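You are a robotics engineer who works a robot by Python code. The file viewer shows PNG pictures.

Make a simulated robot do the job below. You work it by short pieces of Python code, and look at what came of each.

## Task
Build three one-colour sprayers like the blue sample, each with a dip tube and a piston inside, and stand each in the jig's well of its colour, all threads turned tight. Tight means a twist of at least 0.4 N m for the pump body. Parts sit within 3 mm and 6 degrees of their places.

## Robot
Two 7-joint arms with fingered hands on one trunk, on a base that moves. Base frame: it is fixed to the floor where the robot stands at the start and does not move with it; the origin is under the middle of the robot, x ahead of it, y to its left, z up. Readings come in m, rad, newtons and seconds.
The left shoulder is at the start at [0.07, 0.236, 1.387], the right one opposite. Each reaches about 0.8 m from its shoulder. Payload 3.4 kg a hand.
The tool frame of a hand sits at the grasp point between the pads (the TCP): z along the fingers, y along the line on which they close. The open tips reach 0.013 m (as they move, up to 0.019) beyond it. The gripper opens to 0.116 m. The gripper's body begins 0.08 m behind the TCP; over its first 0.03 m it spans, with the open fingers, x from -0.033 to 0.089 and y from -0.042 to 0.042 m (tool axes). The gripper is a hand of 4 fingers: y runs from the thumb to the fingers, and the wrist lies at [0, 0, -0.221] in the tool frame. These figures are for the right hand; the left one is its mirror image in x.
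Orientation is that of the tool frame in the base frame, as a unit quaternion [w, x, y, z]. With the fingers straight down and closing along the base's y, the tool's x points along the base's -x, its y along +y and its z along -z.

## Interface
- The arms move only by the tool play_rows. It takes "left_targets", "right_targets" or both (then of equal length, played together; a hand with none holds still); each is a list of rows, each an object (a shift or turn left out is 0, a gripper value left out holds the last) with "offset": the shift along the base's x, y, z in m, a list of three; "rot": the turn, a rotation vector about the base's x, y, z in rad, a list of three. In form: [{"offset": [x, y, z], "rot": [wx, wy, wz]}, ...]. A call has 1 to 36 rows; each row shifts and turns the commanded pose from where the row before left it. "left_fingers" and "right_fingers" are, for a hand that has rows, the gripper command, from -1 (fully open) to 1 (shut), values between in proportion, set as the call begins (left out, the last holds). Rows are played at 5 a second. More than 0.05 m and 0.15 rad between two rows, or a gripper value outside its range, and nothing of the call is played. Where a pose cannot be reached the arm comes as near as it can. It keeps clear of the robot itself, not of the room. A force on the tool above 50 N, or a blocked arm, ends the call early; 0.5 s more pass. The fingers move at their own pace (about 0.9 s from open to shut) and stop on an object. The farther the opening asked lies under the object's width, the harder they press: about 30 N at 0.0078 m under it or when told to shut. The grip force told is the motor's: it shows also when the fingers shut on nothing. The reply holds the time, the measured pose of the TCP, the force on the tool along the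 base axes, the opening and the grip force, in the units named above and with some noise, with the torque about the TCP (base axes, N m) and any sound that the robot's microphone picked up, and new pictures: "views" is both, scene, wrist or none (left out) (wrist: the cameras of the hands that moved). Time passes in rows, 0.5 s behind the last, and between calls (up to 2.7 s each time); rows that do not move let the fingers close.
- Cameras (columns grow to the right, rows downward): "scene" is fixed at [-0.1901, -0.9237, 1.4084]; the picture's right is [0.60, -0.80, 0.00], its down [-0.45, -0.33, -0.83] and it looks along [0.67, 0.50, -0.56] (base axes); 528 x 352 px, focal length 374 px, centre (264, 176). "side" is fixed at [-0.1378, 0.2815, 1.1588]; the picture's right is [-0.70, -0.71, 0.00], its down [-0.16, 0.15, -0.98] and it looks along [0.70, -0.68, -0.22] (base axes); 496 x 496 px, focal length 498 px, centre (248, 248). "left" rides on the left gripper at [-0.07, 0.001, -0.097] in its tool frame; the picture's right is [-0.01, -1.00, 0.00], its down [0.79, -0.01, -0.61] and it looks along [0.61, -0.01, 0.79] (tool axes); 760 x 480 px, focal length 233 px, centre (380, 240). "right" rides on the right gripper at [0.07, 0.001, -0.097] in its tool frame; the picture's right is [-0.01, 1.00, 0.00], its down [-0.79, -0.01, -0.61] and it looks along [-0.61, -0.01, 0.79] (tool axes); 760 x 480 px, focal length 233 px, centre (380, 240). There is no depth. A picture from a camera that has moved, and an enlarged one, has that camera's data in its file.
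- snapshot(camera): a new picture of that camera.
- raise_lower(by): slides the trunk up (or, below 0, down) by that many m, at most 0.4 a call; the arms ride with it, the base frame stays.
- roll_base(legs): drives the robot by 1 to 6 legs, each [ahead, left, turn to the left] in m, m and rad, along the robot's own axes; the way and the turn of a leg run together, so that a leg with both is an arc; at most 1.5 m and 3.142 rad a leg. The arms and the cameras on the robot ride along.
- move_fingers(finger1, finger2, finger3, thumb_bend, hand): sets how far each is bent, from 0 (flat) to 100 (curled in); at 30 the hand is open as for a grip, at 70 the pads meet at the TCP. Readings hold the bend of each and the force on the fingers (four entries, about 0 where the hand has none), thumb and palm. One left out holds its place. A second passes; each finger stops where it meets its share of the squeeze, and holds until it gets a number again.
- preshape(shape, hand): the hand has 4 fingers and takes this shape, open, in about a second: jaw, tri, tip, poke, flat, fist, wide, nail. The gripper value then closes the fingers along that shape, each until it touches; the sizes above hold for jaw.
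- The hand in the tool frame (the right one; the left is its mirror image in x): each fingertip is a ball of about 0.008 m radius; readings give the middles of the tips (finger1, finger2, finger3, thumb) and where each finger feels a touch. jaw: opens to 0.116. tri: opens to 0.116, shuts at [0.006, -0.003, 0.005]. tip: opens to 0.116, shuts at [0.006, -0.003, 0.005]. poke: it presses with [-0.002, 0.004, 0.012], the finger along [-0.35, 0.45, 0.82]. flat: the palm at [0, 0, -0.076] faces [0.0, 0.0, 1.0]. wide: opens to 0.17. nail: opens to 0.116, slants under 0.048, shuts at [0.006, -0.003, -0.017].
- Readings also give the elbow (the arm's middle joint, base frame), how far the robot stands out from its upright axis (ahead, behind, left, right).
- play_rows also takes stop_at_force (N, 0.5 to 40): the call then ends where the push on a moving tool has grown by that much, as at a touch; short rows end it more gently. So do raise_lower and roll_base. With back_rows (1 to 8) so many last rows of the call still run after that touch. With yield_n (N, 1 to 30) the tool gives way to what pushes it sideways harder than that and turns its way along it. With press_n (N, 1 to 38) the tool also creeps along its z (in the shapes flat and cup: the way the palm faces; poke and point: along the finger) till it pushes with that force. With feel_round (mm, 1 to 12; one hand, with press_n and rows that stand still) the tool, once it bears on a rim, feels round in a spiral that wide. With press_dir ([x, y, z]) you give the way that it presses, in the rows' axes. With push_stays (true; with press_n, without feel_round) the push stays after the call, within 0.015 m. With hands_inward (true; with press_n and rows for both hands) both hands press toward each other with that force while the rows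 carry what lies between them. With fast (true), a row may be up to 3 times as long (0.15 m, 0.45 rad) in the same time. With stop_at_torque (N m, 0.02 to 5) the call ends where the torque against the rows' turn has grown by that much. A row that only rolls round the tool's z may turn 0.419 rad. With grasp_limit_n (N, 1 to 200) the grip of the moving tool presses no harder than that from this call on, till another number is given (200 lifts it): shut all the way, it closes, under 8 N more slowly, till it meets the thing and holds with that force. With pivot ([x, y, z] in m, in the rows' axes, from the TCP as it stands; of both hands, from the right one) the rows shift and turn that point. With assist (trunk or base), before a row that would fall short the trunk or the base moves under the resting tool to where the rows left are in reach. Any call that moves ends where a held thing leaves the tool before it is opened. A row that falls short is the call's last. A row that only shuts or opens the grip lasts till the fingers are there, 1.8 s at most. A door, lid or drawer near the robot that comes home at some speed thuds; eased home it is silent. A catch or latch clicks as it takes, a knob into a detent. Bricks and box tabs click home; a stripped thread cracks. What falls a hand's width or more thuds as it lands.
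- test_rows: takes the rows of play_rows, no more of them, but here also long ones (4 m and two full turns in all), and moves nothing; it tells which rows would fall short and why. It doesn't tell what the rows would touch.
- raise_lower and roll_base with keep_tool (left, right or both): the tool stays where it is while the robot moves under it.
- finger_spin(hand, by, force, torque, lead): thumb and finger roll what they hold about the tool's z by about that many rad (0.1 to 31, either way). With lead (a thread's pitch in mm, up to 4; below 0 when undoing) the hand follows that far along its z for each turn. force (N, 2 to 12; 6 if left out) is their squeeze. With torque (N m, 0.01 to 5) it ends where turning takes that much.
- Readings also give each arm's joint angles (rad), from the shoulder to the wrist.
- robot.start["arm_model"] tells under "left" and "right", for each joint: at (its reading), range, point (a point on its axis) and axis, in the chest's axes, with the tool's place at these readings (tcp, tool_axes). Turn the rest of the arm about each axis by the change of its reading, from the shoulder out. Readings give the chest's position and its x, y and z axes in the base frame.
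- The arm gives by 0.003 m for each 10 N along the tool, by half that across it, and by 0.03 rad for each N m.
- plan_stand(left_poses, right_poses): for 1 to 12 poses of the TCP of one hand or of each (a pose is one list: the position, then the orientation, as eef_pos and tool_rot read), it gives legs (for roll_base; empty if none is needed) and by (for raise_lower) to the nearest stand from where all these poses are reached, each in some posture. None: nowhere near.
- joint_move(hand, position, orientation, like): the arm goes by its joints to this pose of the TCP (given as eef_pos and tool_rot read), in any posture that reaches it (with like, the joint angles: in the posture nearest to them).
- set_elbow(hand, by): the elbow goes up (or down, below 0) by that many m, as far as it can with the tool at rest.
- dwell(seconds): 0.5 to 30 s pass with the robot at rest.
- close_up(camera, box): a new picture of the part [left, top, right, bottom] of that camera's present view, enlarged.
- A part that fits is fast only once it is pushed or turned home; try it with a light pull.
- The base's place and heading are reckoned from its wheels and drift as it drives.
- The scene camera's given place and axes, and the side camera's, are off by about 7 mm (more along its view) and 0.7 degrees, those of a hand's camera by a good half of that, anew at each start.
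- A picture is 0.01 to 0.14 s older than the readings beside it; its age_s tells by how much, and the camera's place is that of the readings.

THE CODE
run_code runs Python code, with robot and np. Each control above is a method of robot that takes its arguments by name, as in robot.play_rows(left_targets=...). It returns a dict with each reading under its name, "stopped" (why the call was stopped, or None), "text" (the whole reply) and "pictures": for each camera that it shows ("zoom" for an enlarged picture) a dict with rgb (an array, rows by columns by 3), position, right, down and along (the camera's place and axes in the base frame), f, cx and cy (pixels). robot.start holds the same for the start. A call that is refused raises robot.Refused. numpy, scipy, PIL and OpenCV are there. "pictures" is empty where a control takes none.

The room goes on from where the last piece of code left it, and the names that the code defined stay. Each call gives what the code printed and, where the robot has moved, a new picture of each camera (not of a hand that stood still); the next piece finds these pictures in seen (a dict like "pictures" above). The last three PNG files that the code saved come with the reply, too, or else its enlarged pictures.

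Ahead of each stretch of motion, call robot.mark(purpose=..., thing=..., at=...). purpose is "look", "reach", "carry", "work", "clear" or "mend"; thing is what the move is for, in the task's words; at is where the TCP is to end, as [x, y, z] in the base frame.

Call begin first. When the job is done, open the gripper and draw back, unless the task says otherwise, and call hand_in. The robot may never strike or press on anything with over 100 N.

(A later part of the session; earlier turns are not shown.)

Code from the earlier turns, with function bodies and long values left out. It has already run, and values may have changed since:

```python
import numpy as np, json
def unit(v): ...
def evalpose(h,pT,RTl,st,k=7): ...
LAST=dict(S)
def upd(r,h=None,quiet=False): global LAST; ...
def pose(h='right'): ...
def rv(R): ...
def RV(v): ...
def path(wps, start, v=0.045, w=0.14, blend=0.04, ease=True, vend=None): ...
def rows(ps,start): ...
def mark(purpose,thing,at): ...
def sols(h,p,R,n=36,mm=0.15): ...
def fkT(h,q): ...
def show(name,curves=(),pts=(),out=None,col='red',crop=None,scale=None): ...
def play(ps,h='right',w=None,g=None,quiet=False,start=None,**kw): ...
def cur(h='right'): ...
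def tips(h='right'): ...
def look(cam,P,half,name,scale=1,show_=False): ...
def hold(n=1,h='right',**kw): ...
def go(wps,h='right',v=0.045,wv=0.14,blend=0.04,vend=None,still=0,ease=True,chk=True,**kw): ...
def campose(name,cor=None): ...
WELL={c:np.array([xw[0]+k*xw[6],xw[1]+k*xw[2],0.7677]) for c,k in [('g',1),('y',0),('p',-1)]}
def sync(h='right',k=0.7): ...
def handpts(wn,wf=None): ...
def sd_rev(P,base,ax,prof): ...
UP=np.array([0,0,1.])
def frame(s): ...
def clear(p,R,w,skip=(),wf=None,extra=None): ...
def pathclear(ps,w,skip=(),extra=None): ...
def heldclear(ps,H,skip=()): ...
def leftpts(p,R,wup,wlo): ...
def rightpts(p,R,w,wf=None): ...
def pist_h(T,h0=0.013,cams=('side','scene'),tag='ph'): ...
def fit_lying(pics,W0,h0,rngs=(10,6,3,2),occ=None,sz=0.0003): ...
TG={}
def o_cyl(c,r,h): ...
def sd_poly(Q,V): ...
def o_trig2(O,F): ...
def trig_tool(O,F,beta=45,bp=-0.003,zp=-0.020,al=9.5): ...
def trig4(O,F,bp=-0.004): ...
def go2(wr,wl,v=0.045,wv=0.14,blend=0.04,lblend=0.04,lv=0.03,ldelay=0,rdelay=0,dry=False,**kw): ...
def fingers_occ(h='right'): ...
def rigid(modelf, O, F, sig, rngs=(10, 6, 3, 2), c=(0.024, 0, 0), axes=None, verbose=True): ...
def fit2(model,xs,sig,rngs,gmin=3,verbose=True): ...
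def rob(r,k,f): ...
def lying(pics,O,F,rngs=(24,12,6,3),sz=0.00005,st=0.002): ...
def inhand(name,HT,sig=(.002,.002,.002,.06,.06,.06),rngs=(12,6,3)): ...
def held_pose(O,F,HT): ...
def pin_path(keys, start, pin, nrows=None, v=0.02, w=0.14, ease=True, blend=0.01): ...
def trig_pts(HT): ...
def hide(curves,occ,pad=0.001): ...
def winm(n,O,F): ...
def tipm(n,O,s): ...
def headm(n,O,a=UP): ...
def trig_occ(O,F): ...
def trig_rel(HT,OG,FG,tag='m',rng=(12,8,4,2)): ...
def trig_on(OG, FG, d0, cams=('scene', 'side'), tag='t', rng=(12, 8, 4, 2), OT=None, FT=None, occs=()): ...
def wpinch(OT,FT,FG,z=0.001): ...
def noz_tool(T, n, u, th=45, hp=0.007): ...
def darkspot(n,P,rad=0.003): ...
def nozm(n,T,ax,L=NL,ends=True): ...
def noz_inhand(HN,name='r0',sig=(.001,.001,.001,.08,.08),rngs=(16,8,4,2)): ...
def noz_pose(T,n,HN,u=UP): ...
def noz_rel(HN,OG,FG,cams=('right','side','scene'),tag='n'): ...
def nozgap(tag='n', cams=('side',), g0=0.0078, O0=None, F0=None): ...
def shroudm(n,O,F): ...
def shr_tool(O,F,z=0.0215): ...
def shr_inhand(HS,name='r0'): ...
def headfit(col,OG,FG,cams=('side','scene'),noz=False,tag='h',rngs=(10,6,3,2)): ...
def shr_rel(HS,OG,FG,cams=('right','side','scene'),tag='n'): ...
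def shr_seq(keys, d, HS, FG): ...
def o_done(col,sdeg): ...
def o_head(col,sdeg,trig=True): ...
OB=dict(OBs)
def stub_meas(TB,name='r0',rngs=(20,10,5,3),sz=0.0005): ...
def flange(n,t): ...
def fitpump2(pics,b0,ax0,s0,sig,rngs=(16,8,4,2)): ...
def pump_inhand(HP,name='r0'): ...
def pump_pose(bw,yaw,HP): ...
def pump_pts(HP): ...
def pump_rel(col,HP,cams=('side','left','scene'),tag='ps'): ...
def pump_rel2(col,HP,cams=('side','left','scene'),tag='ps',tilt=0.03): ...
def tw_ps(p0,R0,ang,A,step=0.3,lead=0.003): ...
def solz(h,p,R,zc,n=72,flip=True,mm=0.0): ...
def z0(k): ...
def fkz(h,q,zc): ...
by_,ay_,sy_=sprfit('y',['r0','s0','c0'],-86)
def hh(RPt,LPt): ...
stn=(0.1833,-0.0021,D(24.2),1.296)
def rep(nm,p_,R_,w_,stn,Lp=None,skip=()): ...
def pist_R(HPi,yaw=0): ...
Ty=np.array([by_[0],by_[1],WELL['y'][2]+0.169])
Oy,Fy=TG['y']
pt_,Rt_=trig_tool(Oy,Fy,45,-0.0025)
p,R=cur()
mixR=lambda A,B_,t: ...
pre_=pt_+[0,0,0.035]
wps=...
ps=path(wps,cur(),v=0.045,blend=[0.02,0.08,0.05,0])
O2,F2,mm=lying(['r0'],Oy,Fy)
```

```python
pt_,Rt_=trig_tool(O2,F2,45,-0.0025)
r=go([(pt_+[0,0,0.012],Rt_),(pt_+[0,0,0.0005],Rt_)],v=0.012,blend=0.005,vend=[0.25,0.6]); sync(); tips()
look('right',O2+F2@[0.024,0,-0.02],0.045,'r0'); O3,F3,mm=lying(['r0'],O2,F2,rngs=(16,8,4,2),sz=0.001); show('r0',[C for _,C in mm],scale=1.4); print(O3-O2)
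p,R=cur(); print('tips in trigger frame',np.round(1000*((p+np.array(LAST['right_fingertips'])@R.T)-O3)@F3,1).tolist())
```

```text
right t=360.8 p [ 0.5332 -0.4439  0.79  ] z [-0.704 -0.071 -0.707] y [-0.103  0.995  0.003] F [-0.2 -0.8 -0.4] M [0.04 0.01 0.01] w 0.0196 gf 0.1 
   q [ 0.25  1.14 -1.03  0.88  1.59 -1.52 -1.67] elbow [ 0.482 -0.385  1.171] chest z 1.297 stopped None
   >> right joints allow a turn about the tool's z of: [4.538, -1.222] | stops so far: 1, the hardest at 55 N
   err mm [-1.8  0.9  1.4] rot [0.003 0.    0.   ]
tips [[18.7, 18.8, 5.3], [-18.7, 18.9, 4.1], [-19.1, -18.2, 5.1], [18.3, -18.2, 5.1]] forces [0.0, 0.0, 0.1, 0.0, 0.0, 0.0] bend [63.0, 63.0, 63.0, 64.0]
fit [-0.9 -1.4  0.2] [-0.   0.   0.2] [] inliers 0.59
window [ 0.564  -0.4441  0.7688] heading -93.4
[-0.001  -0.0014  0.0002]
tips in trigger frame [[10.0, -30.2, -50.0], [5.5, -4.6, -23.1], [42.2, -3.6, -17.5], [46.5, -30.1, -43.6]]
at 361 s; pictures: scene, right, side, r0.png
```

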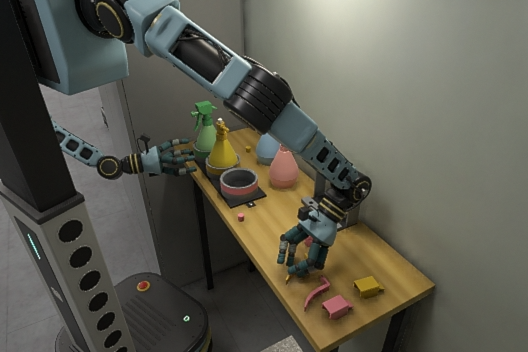

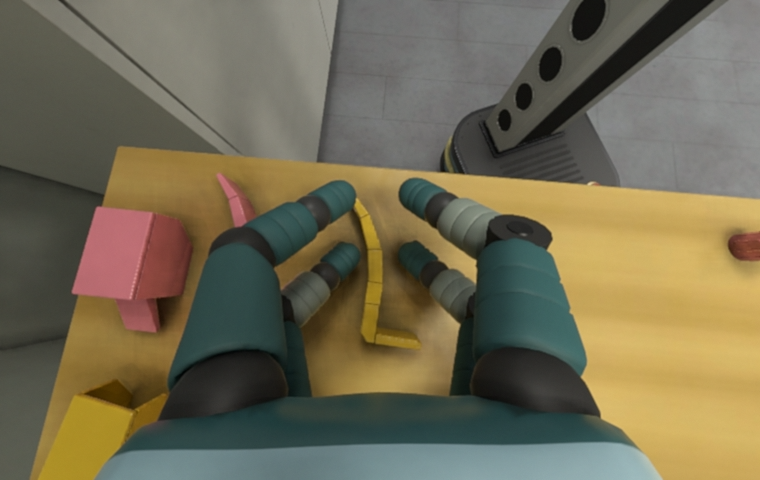

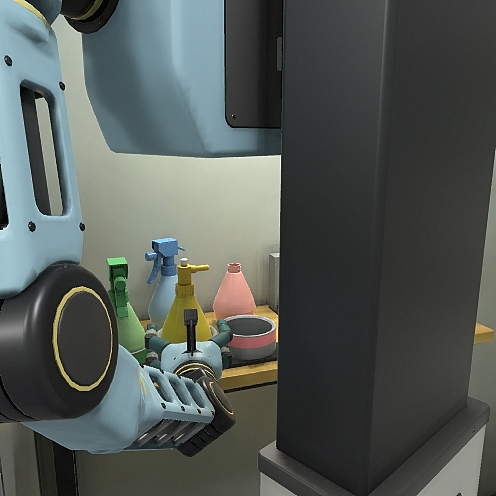

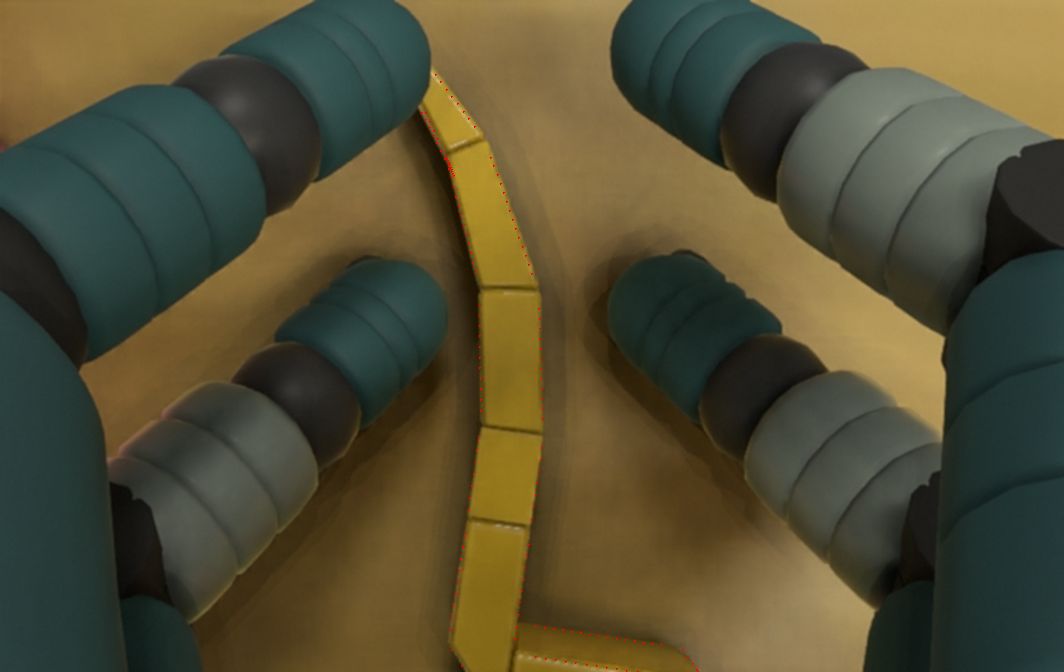

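```python
p,R=cur(); p1=p+F3@np.array([0.002,0.0014,0])
r=play([(p1,R)]*2,w=0.012,grasp_limit_n=6,quiet=True); r=hold(2,g=1); tips(); sync()
p,R=cur(); HTy=(R.T@(O3-p),R.T@F3); HTy=inhand('r0',HTy); print(HTy, np.round(np.degrees(rv(R@HTy[1]@F3.T)),1))
```

```text
right t=362.8 p [ 0.5333 -0.4447  0.7874] z [-0.702 -0.076 -0.708] y [-0.105  0.994 -0.003] F [-0.8 -0.2  0. ] M [-0.    0.03  0.  ] w 0.0004 gf 5.7 
   q [ 0.25  1.14 -1.03  0.88  1.59 -1.52 -1.68] elbow [ 0.482 -0.385  1.165] chest z 1.297 stopped None
   >> right joints allow a turn about the tool's z of: [4.538, -1.222] | stops so far: 1, the hardest at 55 N
   err mm [-0.4  1.4 -0.8] rot [-0.004 -0.001  0.002]
tips [[18.9, 5.1, 5.1], [-18.9, 10.9, 4.3], [-18.9, -8.6, 3.9], [18.1, -5.7, 3.8]] forces [0.0, 4.6, 4.8, 0.0, 0.0, 0.1] bend [71.0, 68.0, 70.0, 70.0]
fit [-2.  -0.  -0.4] [-0.6  0.7 -0.5] [] inliers 0.62
tips in trigger frame [[27.5, -28.0, -47.9], [16.8, -2.2, -21.8], [35.9, -2.4, -18.1], [37.9, -28.3, -44.6]]
(array([-0.0379,  0.0236, -0.0111]), array([[ 0.1294, -0.6988, -0.7035],
       [-0.9845, -0.006 , -0.1752],
       [ 0.1182,  0.7153, -0.6887]])) [-0.4  0.6 -0.7]
at 363 s; pictures: scene, right, side, r0.png
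```

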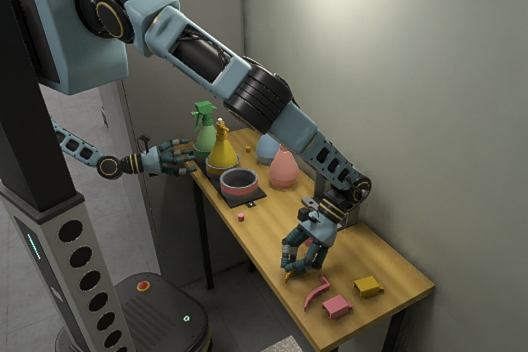

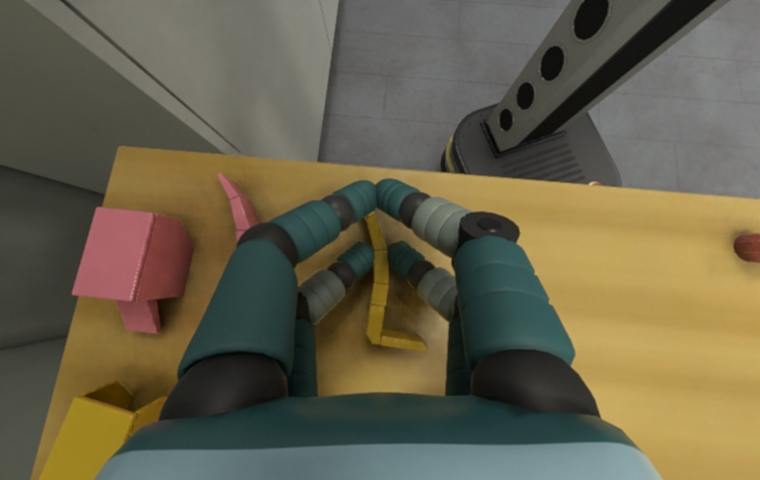

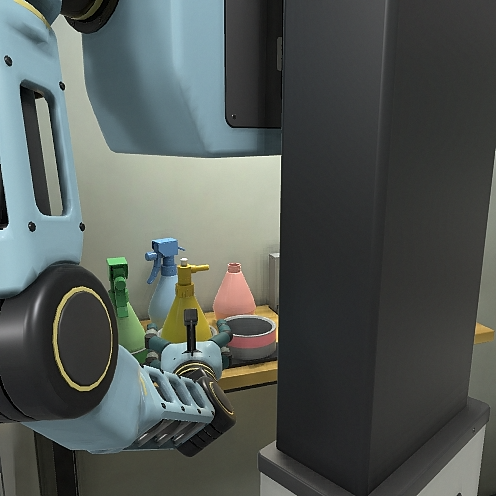

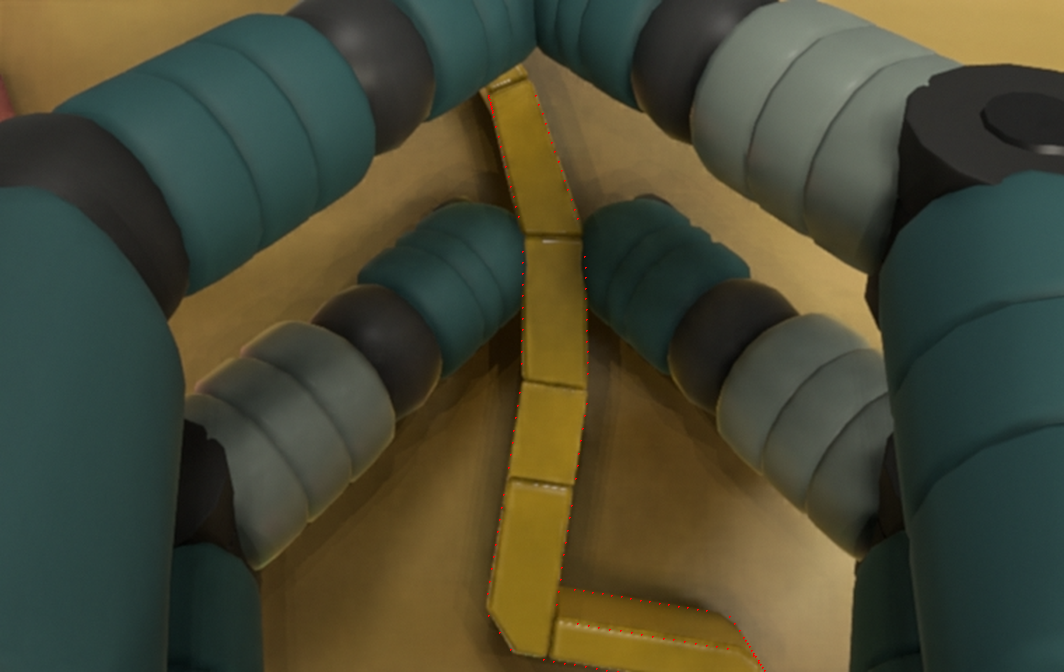

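```python
OB.pop('ytr',None)
OGy=by_+UP*0.044; FGy=frame(sy_); print(OGy-WELL['y'],np.degrees(np.arctan2(sy_[1],sy_[0])))
pm_,Rm_=held_pose(OGy+FGy[:,0]*0.030,FGy,HTy); print(pm_,Rm_[:,2])
p,R=cur(); Lp=leftpts(*pose('left'),0.092,0.092)
def chk(wps,w_,H=None,skip=(),**kw):
    ps=path(wps,cur(),**kw); print(len(ps),'hand',pathclear(ps,w_,skip),'held',None if H is None else heldclear(ps,H,skip),'left',round(min(hh(rightpts(a,b,w_),leftpts(*cur('left'),0.092,0.092)) for a,b in ps)))
    print([float(round(evalpose('right',a,b,(stn[0],stn[1],stn[2],LAST['chest position'][2]))[0],2)) for a,b in ps]); print(robot.test_rows(right_targets=rows(ps,cur())[:36])['text'].split('\n')[0]); return ps
wps=[(p+[0,0,0.04],R),(np.array([0.565,-0.33,0.89]),mixR(R,Rm_,0.35)),(np.array([0.585,-0.13,0.905]),mixR(R,Rm_,0.93)),(pm_+FGy[:,0]*0.02+[0.003,0,0],Rm_),(pm_,Rm_)]
ps=chk(wps,0.005,trig_pts(HTy),skip=('table',),v=0.04,blend=[0.025,0.08,0.05,0.01,0])
```

```text
[0.0008 0.0008 0.1611] -84.67220449173529
[ 0.5587 -0.048   0.8986] [ 0.7232 -0.0513 -0.6887]
16 hand {'ybot': 4, 'ppump': 23, 'ptr': 27} held {'ybot': 5, 'ppump': 21} left 44
[0.42, 0.58, 0.63, 0.68, 0.62, 0.45, 0.31, 0.19, 0.1, 0.05, 0.04, 0.06, 0.13, 0.19, 0.22, 0.24]
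every row is in reach
at 363 s; pictures: scene, side
```

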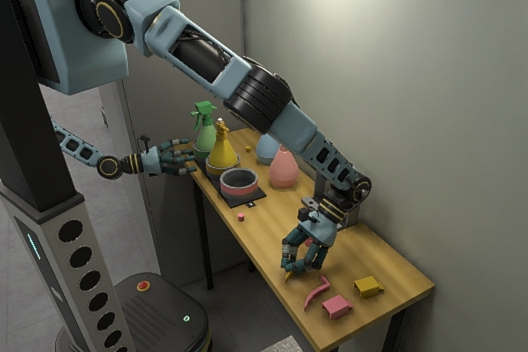

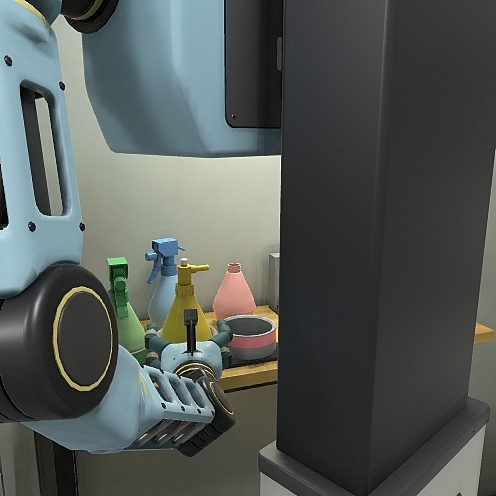

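```python
wps=[(p+[0,0,0.04],R),(np.array([0.565,-0.33,0.885]),mixR(R,Rm_,0.25)),(np.array([0.585,-0.15,0.895]),mixR(R,Rm_,0.68)),(pm_+FGy[:,0]*0.018+[0.003,0,0],Rm_),(pm_,Rm_)]
ps=chk(wps,0.005,trig_pts(HTy),skip=('table',),v=0.04,blend=[0.025,0.08,0.05,0.01,0])
print([round(1000*clear(a,b,0.005)['ybot']) for a,b in ps[-6:]],[heldclear([x_],trig_pts(HTy)).get('ybot') for x_ in ps[-6:]])
Hh=handpts(0.005); Pw=pm_+Hh[:,:3]@Rm_.T; dd_=OB['ybot'](Pw)-Hh[:,3]; i_=np.argsort(dd_)[:3]; print(Hh[i_],dd_[i_],(Pw[i_]-OGy)@FGy)
```

```text
16 hand {'ybot': 4, 'ppump': 22, 'ptr': 27} held {'ybot': 5, 'ppump': 19} left 44
[0.41, 0.56, 0.59, 0.42, 0.67, 0.5, 0.36, 0.25, 0.18, 0.12, 0.1, 0.1, 0.14, 0.19, 0.22, 0.24]
every row is in reach
[43, 20, 5, 4, 4, 5] [None, None, 27, 16, 13, 5]
[[-0.019   0.0197 -0.0073  0.0083]
 [-0.019   0.0243 -0.0129  0.0084]
 [-0.019   0.0289 -0.0186  0.0086]] [0.0047 0.0049 0.0056] [[ 0.0367 -0.0105 -0.0153]
 [ 0.0315 -0.0145 -0.0122]
 [ 0.0263 -0.0186 -0.0091]]
at 363 s; pictures: scene, side
```

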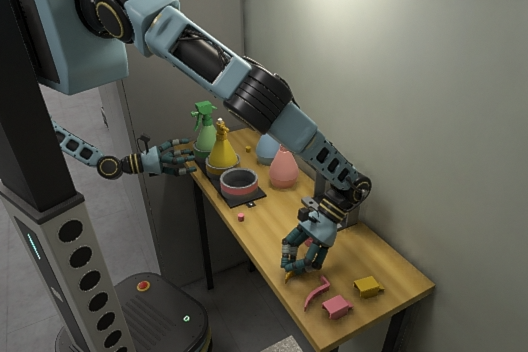

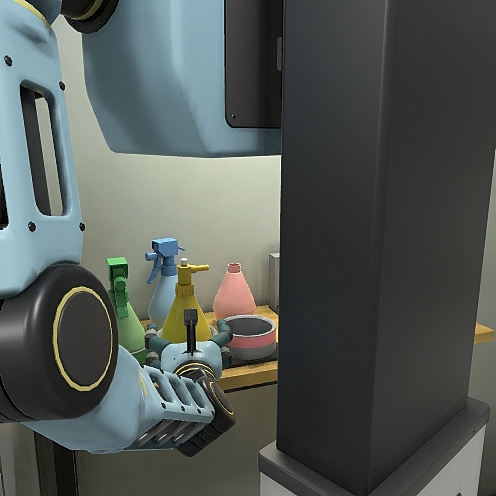

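```python
pm2=pm_+FGy@np.array([0.008,-0.0015,-0.0015])
wps=[(p+[0,0,0.04],R),(np.array([0.565,-0.33,0.885]),mixR(R,Rm_,0.25)),(np.array([0.583,-0.16,0.893]),mixR(R,Rm_,0.68)),(pm2+FGy[:,0]*0.018,Rm_),(pm2,Rm_)]
ps=chk(wps,0.005,trig_pts(HTy),skip=('table',),v=0.04,blend=[0.025,0.08,0.05,0.01,0])
mark('carry','yellow trigger',pm_-FGy[:,0]*0.016)
r=go(wps,v=0.04,blend=[0.025,0.08,0.05,0.01,0]); sync(); tips()
HTy=inhand('r0',HTy)
d,HT2,F3=trig_rel(HTy,OGy,FGy)
```

```text
16 hand {'ybot': 7, 'ppump': 22, 'ptr': 27} held {'ybot': 13, 'ppump': 19} left 42
[0.41, 0.56, 0.59, 0.42, 0.67, 0.5, 0.36, 0.25, 0.17, 0.12, 0.09, 0.09, 0.12, 0.17, 0.21, 0.23]
every row is in reach
right t=366.6 p [ 0.5568 -0.0546  0.8974] z [ 0.722 -0.051 -0.69 ] y [-0.094  0.981 -0.171] F [ 0.2 -0.  -0.2] M [ 0.    0.02 -0.01] w 0.0004 gf 6.0 
   q [ 0.15  0.83 -1.31  2.3  -0.44 -1.74  0.  ] elbow [ 0.451 -0.34   1.094] chest z 1.2958 stopped None
   >> right joints allow a turn about the tool's z of: [3.84, -4.014] | stops so far: 1, the hardest at 55 N
   err mm [-1.2  1.5  0.3] rot [ 0.004  0.001 -0.004]
tips [[19.0, 5.1, 4.2], [-18.9, 10.9, 4.3], [-18.9, -8.6, 3.9], [18.1, -5.7, 3.8]] forces [0.0, 4.4, 4.5, 0.0, 0.0, 0.0] bend [71.0, 68.0, 70.0, 70.0]
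fit [ 0.4  1.8 -0.6] [ 0.4 -0.8 -0.7] [] inliers 0.70
tips in trigger frame [[26.7, -30.8, -46.7], [16.1, -4.2, -21.1], [35.3, -4.1, -17.7], [37.2, -30.2, -44.0]]
fit [ 0.   0.1 -0. ] [-0.   0.  -0.1] [] inliers 0.77
right: spout shift [-0.1 -1.2]
fit [-2.3 -0.5 -0. ] [ 0.1 -0.1 -0. ] [] inliers 0.18
scene: pump shift [ 4.5 -2.3]
window - tip (forward,left,up) [17.7 -7.4  0.1] res [-1.   1.4  0.7 -1.6] turn hand cam [ 0.3 -0.7 -0.8] scene [ 0.4 -0.6 -0.9]
at 367 s; pictures: scene, right, left, side, r0.png, q.png
```

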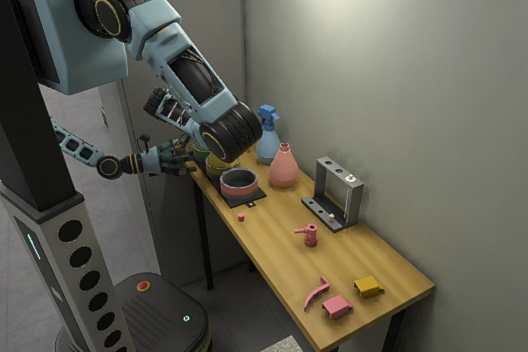

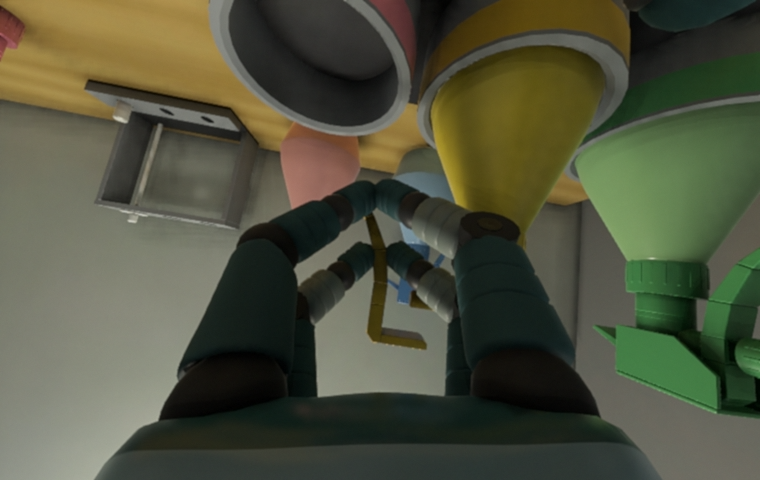

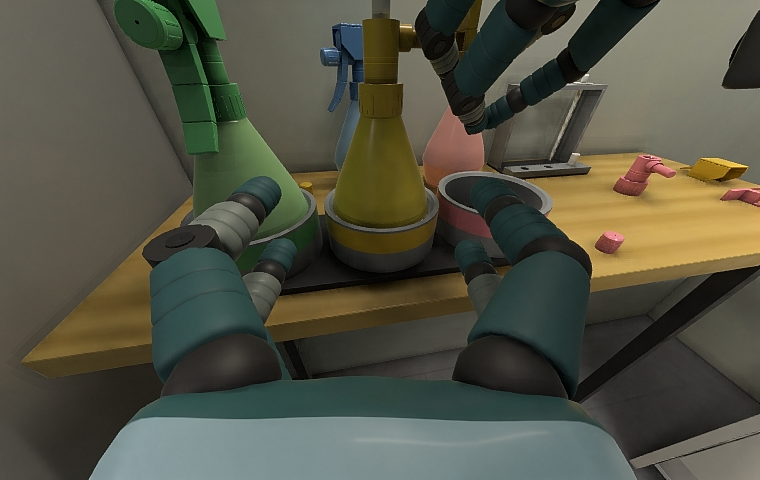

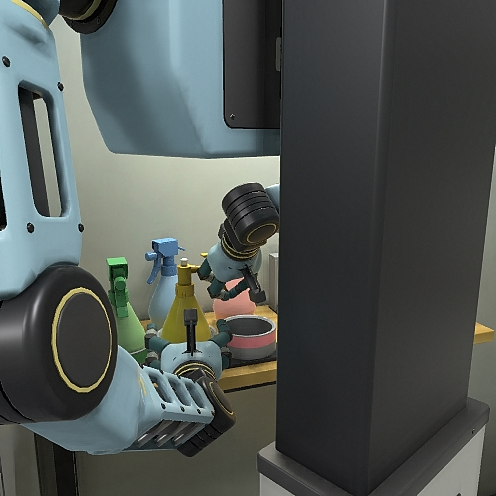

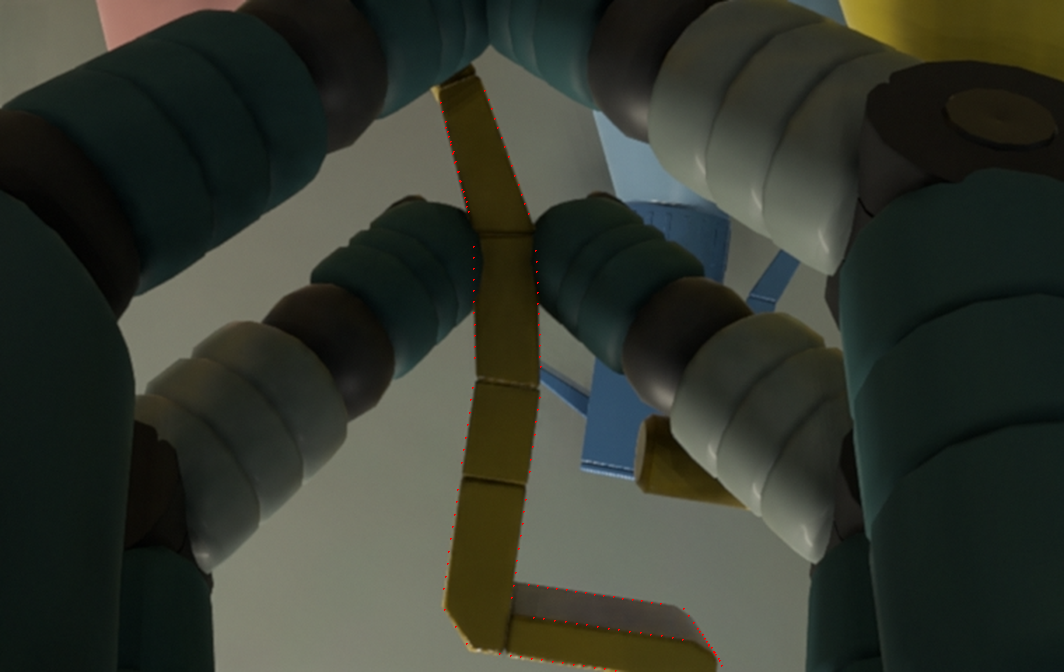

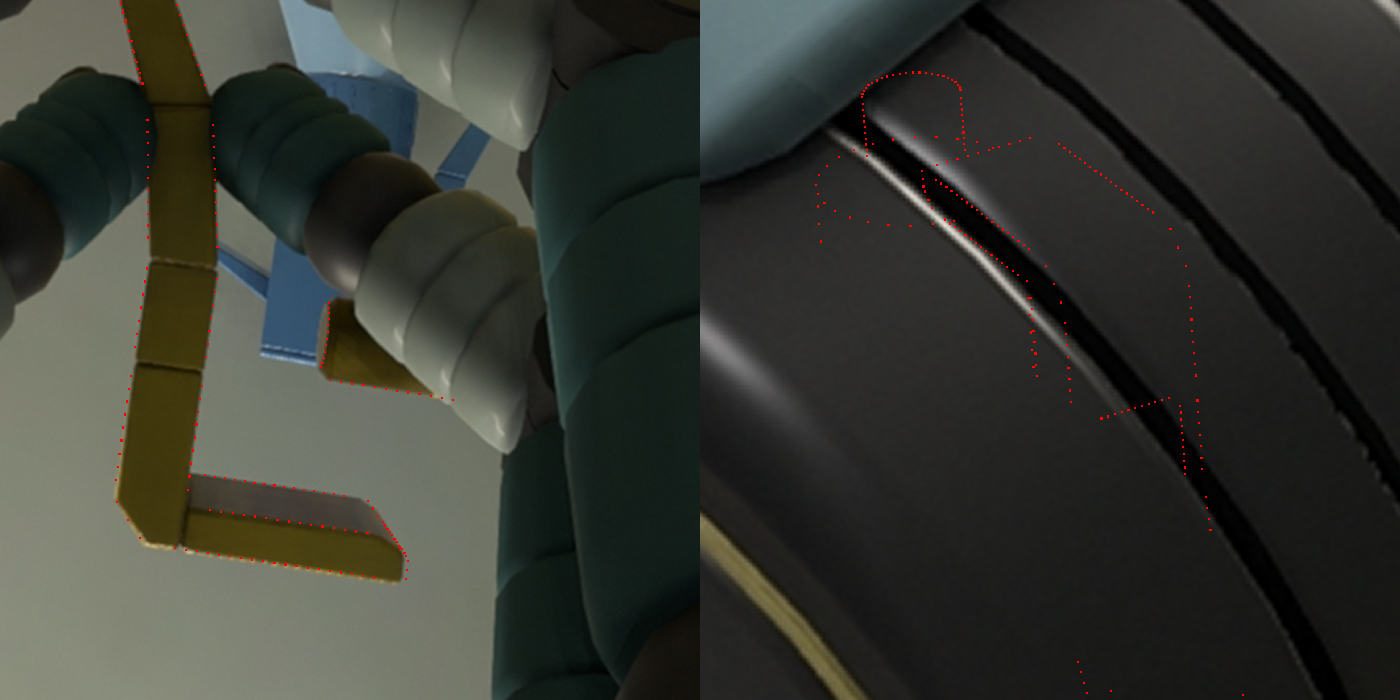

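```python
oc=campose('mscene')[0]; tipP=OGy+FGy[:,0]*0.035
def losd(h,q,o=oc,tgt=tipP):
    _,_,pts=fkT(h,q); t=np.linspace(0,1,25)[:,None]; u=unit(tgt-o)
    f=lambda P:np.linalg.norm(np.cross(P-o,u),axis=-1).min()
    return f(pts[1]+(pts[3]-pts[1])*t),f(pts[3][None]),f(pts[3]+(pts[5]-pts[3])*t)
p,R=cur()
for q,e in sols('right',p,R,48,0.1):
    if q[5]<0 and q[1]<1.5 and q[2]<0.5: print(np.round(q,2),np.round(e,3),np.round(losd('right',q),3))
print(np.round(losd('right',np.array(LAST['right_joint angles'])),3))
```

```text
[ 1.34  0.48 -2.46  2.29  0.3  -1.8   0.89] [ 0.603 -0.194  1.217] [0.202 0.214 0.133]
[ 1.25  0.57 -2.36  2.29  0.21 -1.82  0.78] [ 0.595 -0.221  1.199] [0.182 0.19  0.122]
[ 1.13  0.66 -2.26  2.29  0.11 -1.84  0.66] [ 0.584 -0.245  1.181] [0.16  0.166 0.109]
[ 1.    0.73 -2.13  2.29  0.02 -1.85  0.54] [ 0.569 -0.268  1.164] [0.136 0.14  0.095]
[ 0.85  0.79 -1.98  2.29 -0.08 -1.85  0.43] [ 0.55  -0.289  1.147] [0.111 0.113 0.079]
[ 0.68  0.83 -1.82  2.29 -0.18 -1.83  0.31] [ 0.528 -0.307  1.131] [0.084 0.086 0.061]
[ 0.5   0.85 -1.64  2.29 -0.27 -1.81  0.2 ] [ 0.503 -0.322  1.117] [0.056 0.057 0.042]
[ 0.32  0.84 -1.46  2.29 -0.36 -1.77  0.08] [ 0.475 -0.333  1.103] [0.028 0.028 0.02 ]
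[ 0.13  0.82 -1.28  2.29 -0.44 -1.73 -0.02] [ 0.446 -0.342  1.091] [0.006 0.007 0.006]
[-0.03  0.77 -1.12  2.29 -0.52 -1.67 -0.12] [ 0.415 -0.346  1.081] [0.033 0.034 0.034]
[-0.18  0.71 -0.98  2.29 -0.6  -1.61 -0.22] [ 0.384 -0.347  1.073] [0.063 0.064 0.064]
[-0.3   0.64 -0.86  2.29 -0.66 -1.55 -0.31] [ 0.352 -0.345  1.068] [0.093 0.096 0.096]
[-0.41  0.55 -0.75  2.29 -0.72 -1.47 -0.4 ] [ 0.32  -0.338  1.064] [0.122 0.127 0.126]
[-0.5   0.46 -0.67  2.29 -0.78 -1.4  -0.48] [ 0.289 -0.328  1.063] [0.15  0.158 0.152]
[-0.58  0.36 -0.59  2.29 -0.82 -1.32 -0.56] [ 0.259 -0.315  1.064] [0.175 0.189 0.168]
[-0.65  0.25 -0.53  2.29 -0.87 -1.23 -0.64] [ 0.231 -0.299  1.067] [0.198 0.219 0.172]
[-0.71  0.14 -0.47  2.29 -0.9  -1.14 -0.72] [ 0.206 -0.28   1.072] [0.218 0.248 0.172]
[-0.77  0.03 -0.43  2.29 -0.93 -1.05 -0.8 ] [ 0.183 -0.258  1.08 ] [0.235 0.276 0.172]
[-0.81 -0.08 -0.39  2.29 -0.96 -0.96 -0.88] [ 0.163 -0.234  1.09 ] [0.248 0.302 0.172]
[-0.86 -0.2  -0.35  2.29 -0.97 -0.87 -0.96] [ 0.146 -0.209  1.101] [0.258 0.327 0.172]
[0.006 0.006 0.003]
at 367 s; pictures: none, as the robot has not moved
```

```python
mark('look','yellow trigger',cur()[0])
r=robot.set_elbow(hand='right',by=0.055); upd(r,'right'); sync()
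HTy=(HTy[0]+HTy[1][:,1]*(-0.0012),HTy[1])
d,HT2,F3=trig_rel(HTy,OGy,FGy)
```

```text
right t=367.9 p [ 0.5568 -0.0541  0.8973] z [ 0.724 -0.051 -0.688] y [-0.097  0.98  -0.174] F [ 0.4 -0.5  0.2] M [-0.03 -0.   -0.01] w 0.0004 gf 5.3 
   q [ 0.82  0.79 -1.96  2.3  -0.1  -1.85  0.41] elbow [ 0.548 -0.289  1.144] chest z 1.2961 stopped None
   >> stops so far: 1, the hardest at 55 N
fit [-0.   0.2 -0.2] [-0.2  0.  -0.1] [] inliers 0.70
right: spout shift [-0.1 -1. ]
fit [ 1.4  1.9 -0. ] [-0.1  0.6 -0.8] [] inliers 0.81
scene: pump shift [0.3 0.4]
window - tip (forward,left,up) [16.4 -0.3 -0.9] res [-0.   0.1  0.  -0.1] turn hand cam [ 0.3 -0.7 -0.8] scene [-0.6 -0.4 -0.6]
at 368 s; pictures: scene, side, q.png
```

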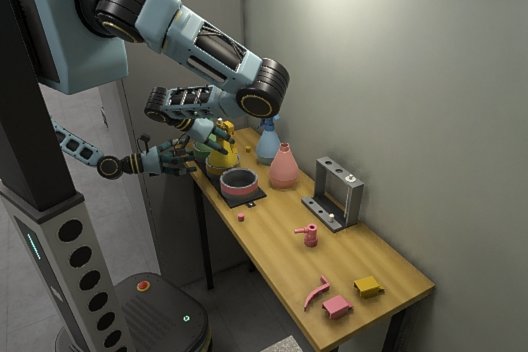

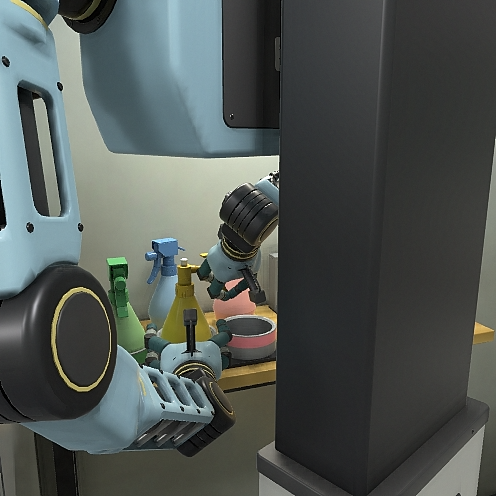

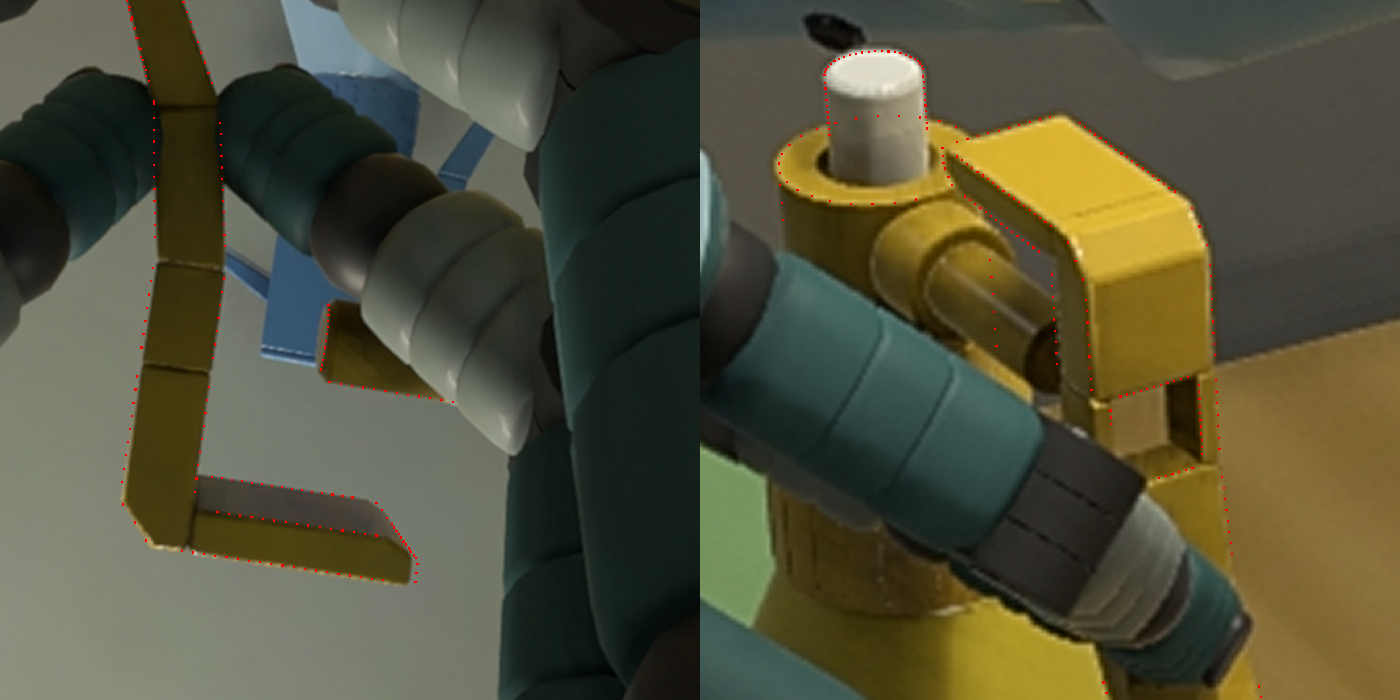

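```python
HTy=HT2
p,R=cur(); p1=p-d+FGy[:,0]*0.006
mark('carry','yellow trigger',p-d-FGy[:,0]*0.006)
r=play([(p+(p1-p)*0.6,R),(p1,R)]); sync()
d,HT2,F3=trig_rel(HTy,OGy,FGy)
```

```text
right t=368.8 p [ 0.5563 -0.0446  0.8979] z [ 0.722 -0.054 -0.69 ] y [-0.096  0.98  -0.177] F [ 0.4 -0.   0.5] M [ 0.04  0.01 -0.02] w 0.0004 gf 5.6 
   q [ 0.82  0.76 -1.94  2.27 -0.08 -1.87  0.4 ] elbow [ 0.549 -0.281  1.141] chest z 1.2961 stopped None
   >> right joints allow a turn about the tool's z of: [3.84, -4.014] | stops so far: 1, the hardest at 55 N
   err mm [ 0.  -0.6 -0.3] rot [-0.003  0.002 -0.001]
fit [-0.   0.1  0. ] [-0.   0.  -0.1] [] inliers 0.72
right: spout shift [ 0.2 -0.4]
fit [ 1.   1.6 -0. ] [-0.2  0.4 -0.9] [] inliers 0.87
scene: pump shift [0.2 0.4]
window - tip (forward,left,up) [ 6.1  0.  -0.7] res [-0.1  0.2  0.1 -0.2] turn hand cam [ 0.2 -0.8 -0.9] scene [-0.7 -0.5 -0.9]
at 369 s; pictures: scene, right, side, q.png
```

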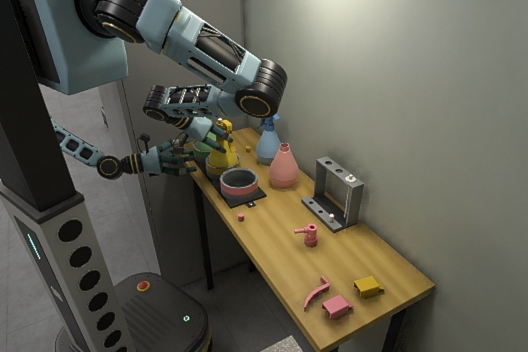

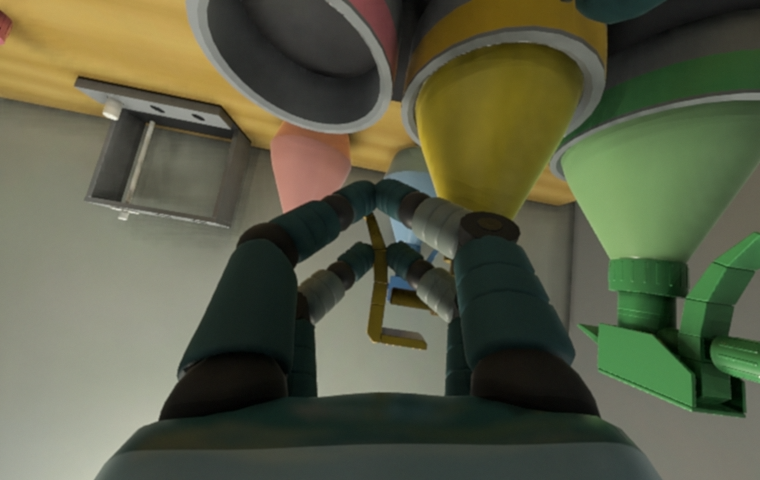

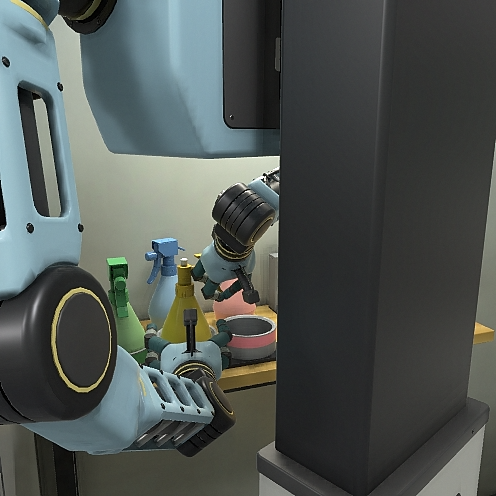

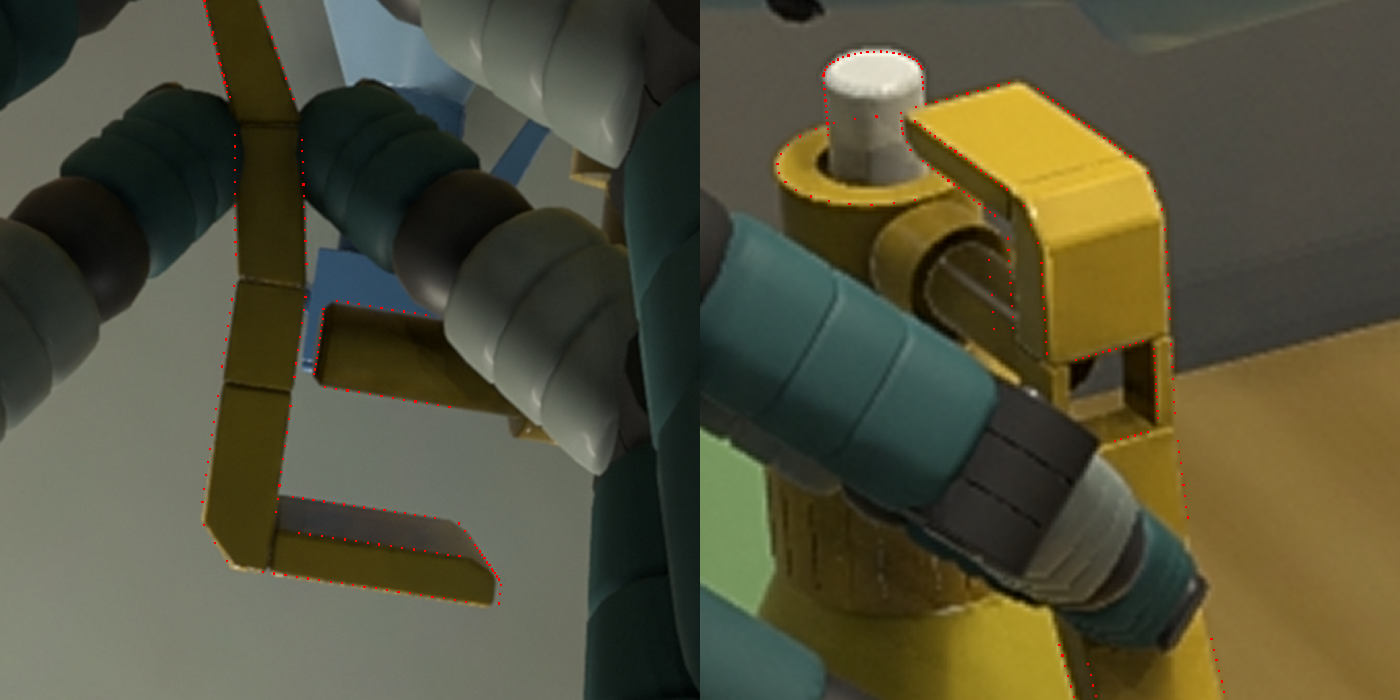

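```python
HTy=HT2
p,R=cur(); s_=FGy[:,0]
r=play([(p-s_*0.003+[0,0,0.0005],R),(p-s_*0.0075+[0,0,0.0005],R),(p-s_*0.012+[0,0,0.0005],R)],stop_at_force=3); sync(); tips()
d,HT2,F3=trig_rel(HTy,OGy,FGy)
```

```text
right t=370.4 p [ 0.5559 -0.0335  0.9005] z [ 0.719 -0.05  -0.693] y [-0.1    0.98  -0.174] F [-0.1  0.8  0.1] M [ 0.01 -0.01  0.  ] w 0.0004 gf 6.3 
   q [ 0.82  0.72 -1.92  2.26 -0.07 -1.88  0.39] elbow [ 0.551 -0.274  1.135] chest z 1.2961 stopped None
   >> right joints allow a turn about the tool's z of: [3.84, -4.014] | stops so far: 1, the hardest at 55 N
   err mm [ 0.8 -1.   2. ] rot [0.    0.005 0.003]
tips [[19.0, 5.1, 4.2], [-18.9, 10.9, 4.3], [-18.9, -8.6, 3.9], [18.1, -5.7, 3.8]] forces [0.0, 4.4, 4.4, 0.0, 0.0, 0.0] bend [71.0, 68.0, 70.0, 70.0]
fit [0.  0.1 0. ] [ 0.   0.1 -0. ] [] inliers 0.72
right: spout shift [-0.7  0.5]
fit [ 1.4  1.2 -0. ] [-0.1  0.4 -0.8] [] inliers 0.85
scene: pump shift [0.1 0.8]
window - tip (forward,left,up) [-4.2  0.7  0.5] res [-0.2  0.3  0.1 -0.4] turn hand cam [ 0.1 -0.6 -0.8] scene [-0.7 -0.3 -0.8]
at 371 s; pictures: scene, right, side, q.png
```

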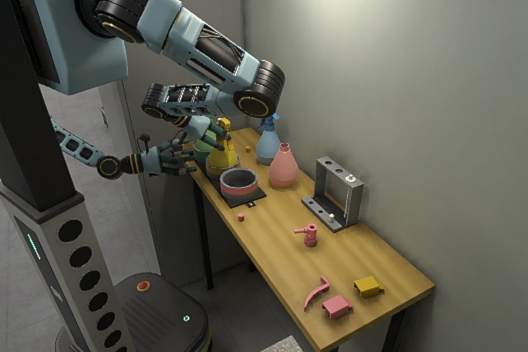

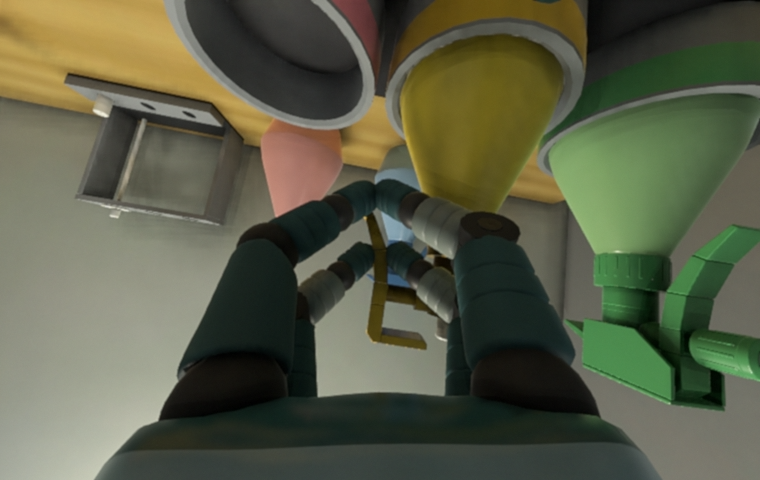

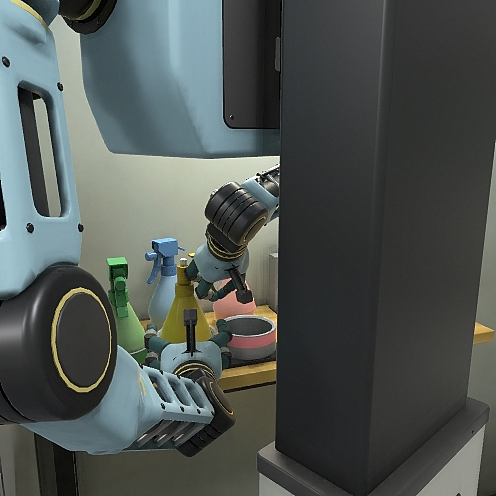

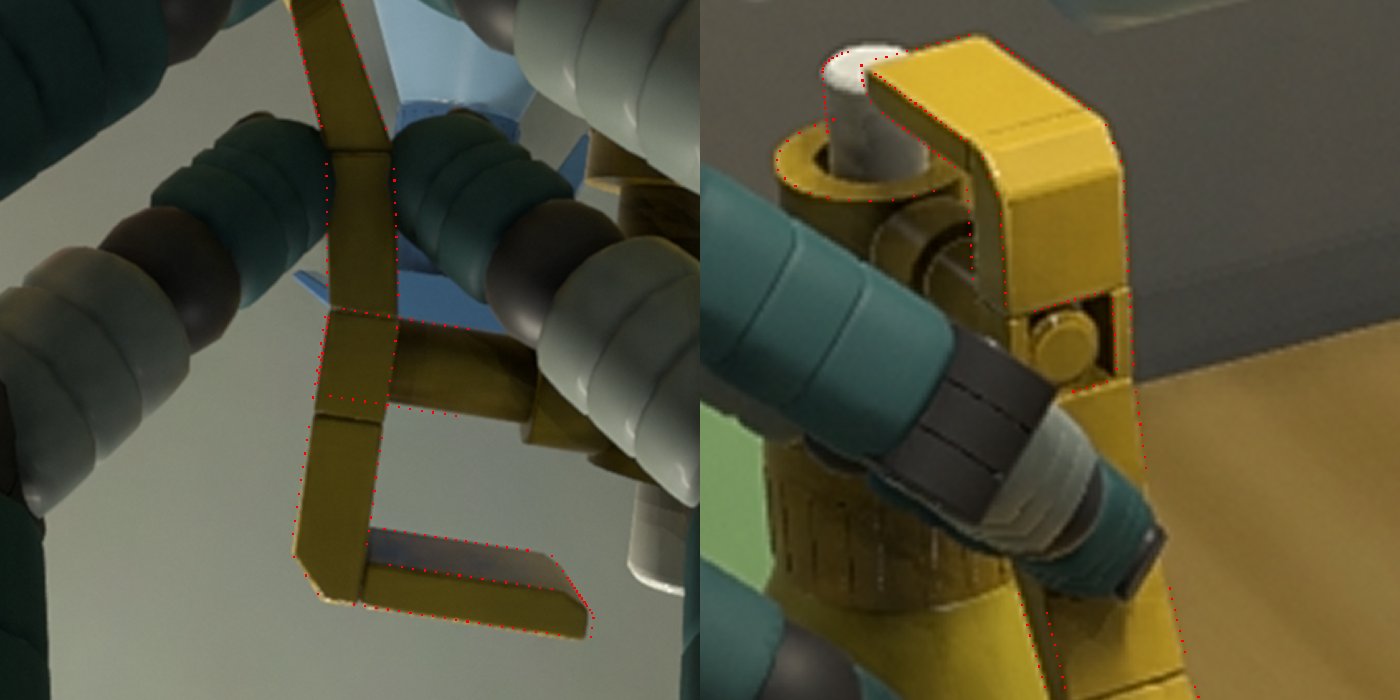

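```python
HTy=HT2
p,R=cur()
r=play([(p+FGy@[-0.003,-0.0005,-0.0006],R)]*1,stop_at_force=3); sync()
d,HT2,F3=trig_rel(HTy,OGy,FGy)
if d@s_<-0.0052:
    mark('clear','yellow trigger',cur()[0]-R[:,2]*0.04)
    hold(2,w=0.011); sync(); tips()
    OT,FT=trig_on(OGy,FGy,0.020+d@s_,cams=('scene','right'))
```

```text
right t=371.1 p [ 0.5549 -0.0307  0.8986] z [ 0.721 -0.052 -0.691] y [-0.097  0.98  -0.175] F [-0.2  0.7 -0.1] M [-0.02  0.02  0.03] w 0.0004 gf 5.9 
   q [ 0.81  0.71 -1.92  2.25 -0.06 -1.89  0.39] elbow [ 0.551 -0.268  1.132] chest z 1.2961 stopped None
   >> right joints allow a turn about the tool's z of: [3.84, -4.014] | stops so far: 1, the hardest at 55 N
   err mm [ 0.  -0.5 -0.7] rot [-0.     0.001 -0.001]
fit [-0.1  0.1  0. ] [-0.1 -0.2  0.1] [] inliers 0.77
right: spout shift [-0.5 -0.4]
fit [ 0.8  0.9 -0. ] [-0.1  0.5 -0.9] [] inliers 0.80
scene: pump shift [0.1 0.2]
window - tip (forward,left,up) [-6.9 -0.3  0.1] res [-0.1  0.2  0.1 -0.2] turn hand cam [ 0.  -0.8 -0.8] scene [-0.9 -0.5 -0.7]
right t=372.1 p [ 0.5549 -0.0312  0.8984] z [ 0.721 -0.052 -0.691] y [-0.097  0.98  -0.175] F [ 0.1 -0.2  0. ] M [ 0.01 -0.01 -0.01] w 0.013 gf 0.0 
   q [ 0.81  0.71 -1.92  2.25 -0.07 -1.89  0.39] elbow [ 0.551 -0.268  1.132] chest z 1.2961 stopped None
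   >> right joints allow a turn about the tool's z of: [3.84, -4.014] | stops so far: 1, the hardest at 55 N
   err mm [-0.  -0.6 -0.4] rot [-0.     0.001 -0.   ]
tips [[19.8, 12.6, 4.1], [-18.9, 14.2, 4.4], [-19.3, -13.7, 3.8], [19.3, -13.8, 4.0]] forces [0.0, 0.0, 0.1, 0.0, 0.1, 0.0] bend [66.0, 66.0, 66.0, 66.0]
scene pump shift [0.4 0.3]
right pump shift [-0.3  1.6]
fit [ 0.6  0.1 -0.6] [-1.7  0.9  0.6] [] inliers 0.61
window from home (forward,left,up) [13.6  0.1 -0.6] turn [-1.7  0.9  0.6]
at 372 s; pictures: scene, right, side, q.png
```

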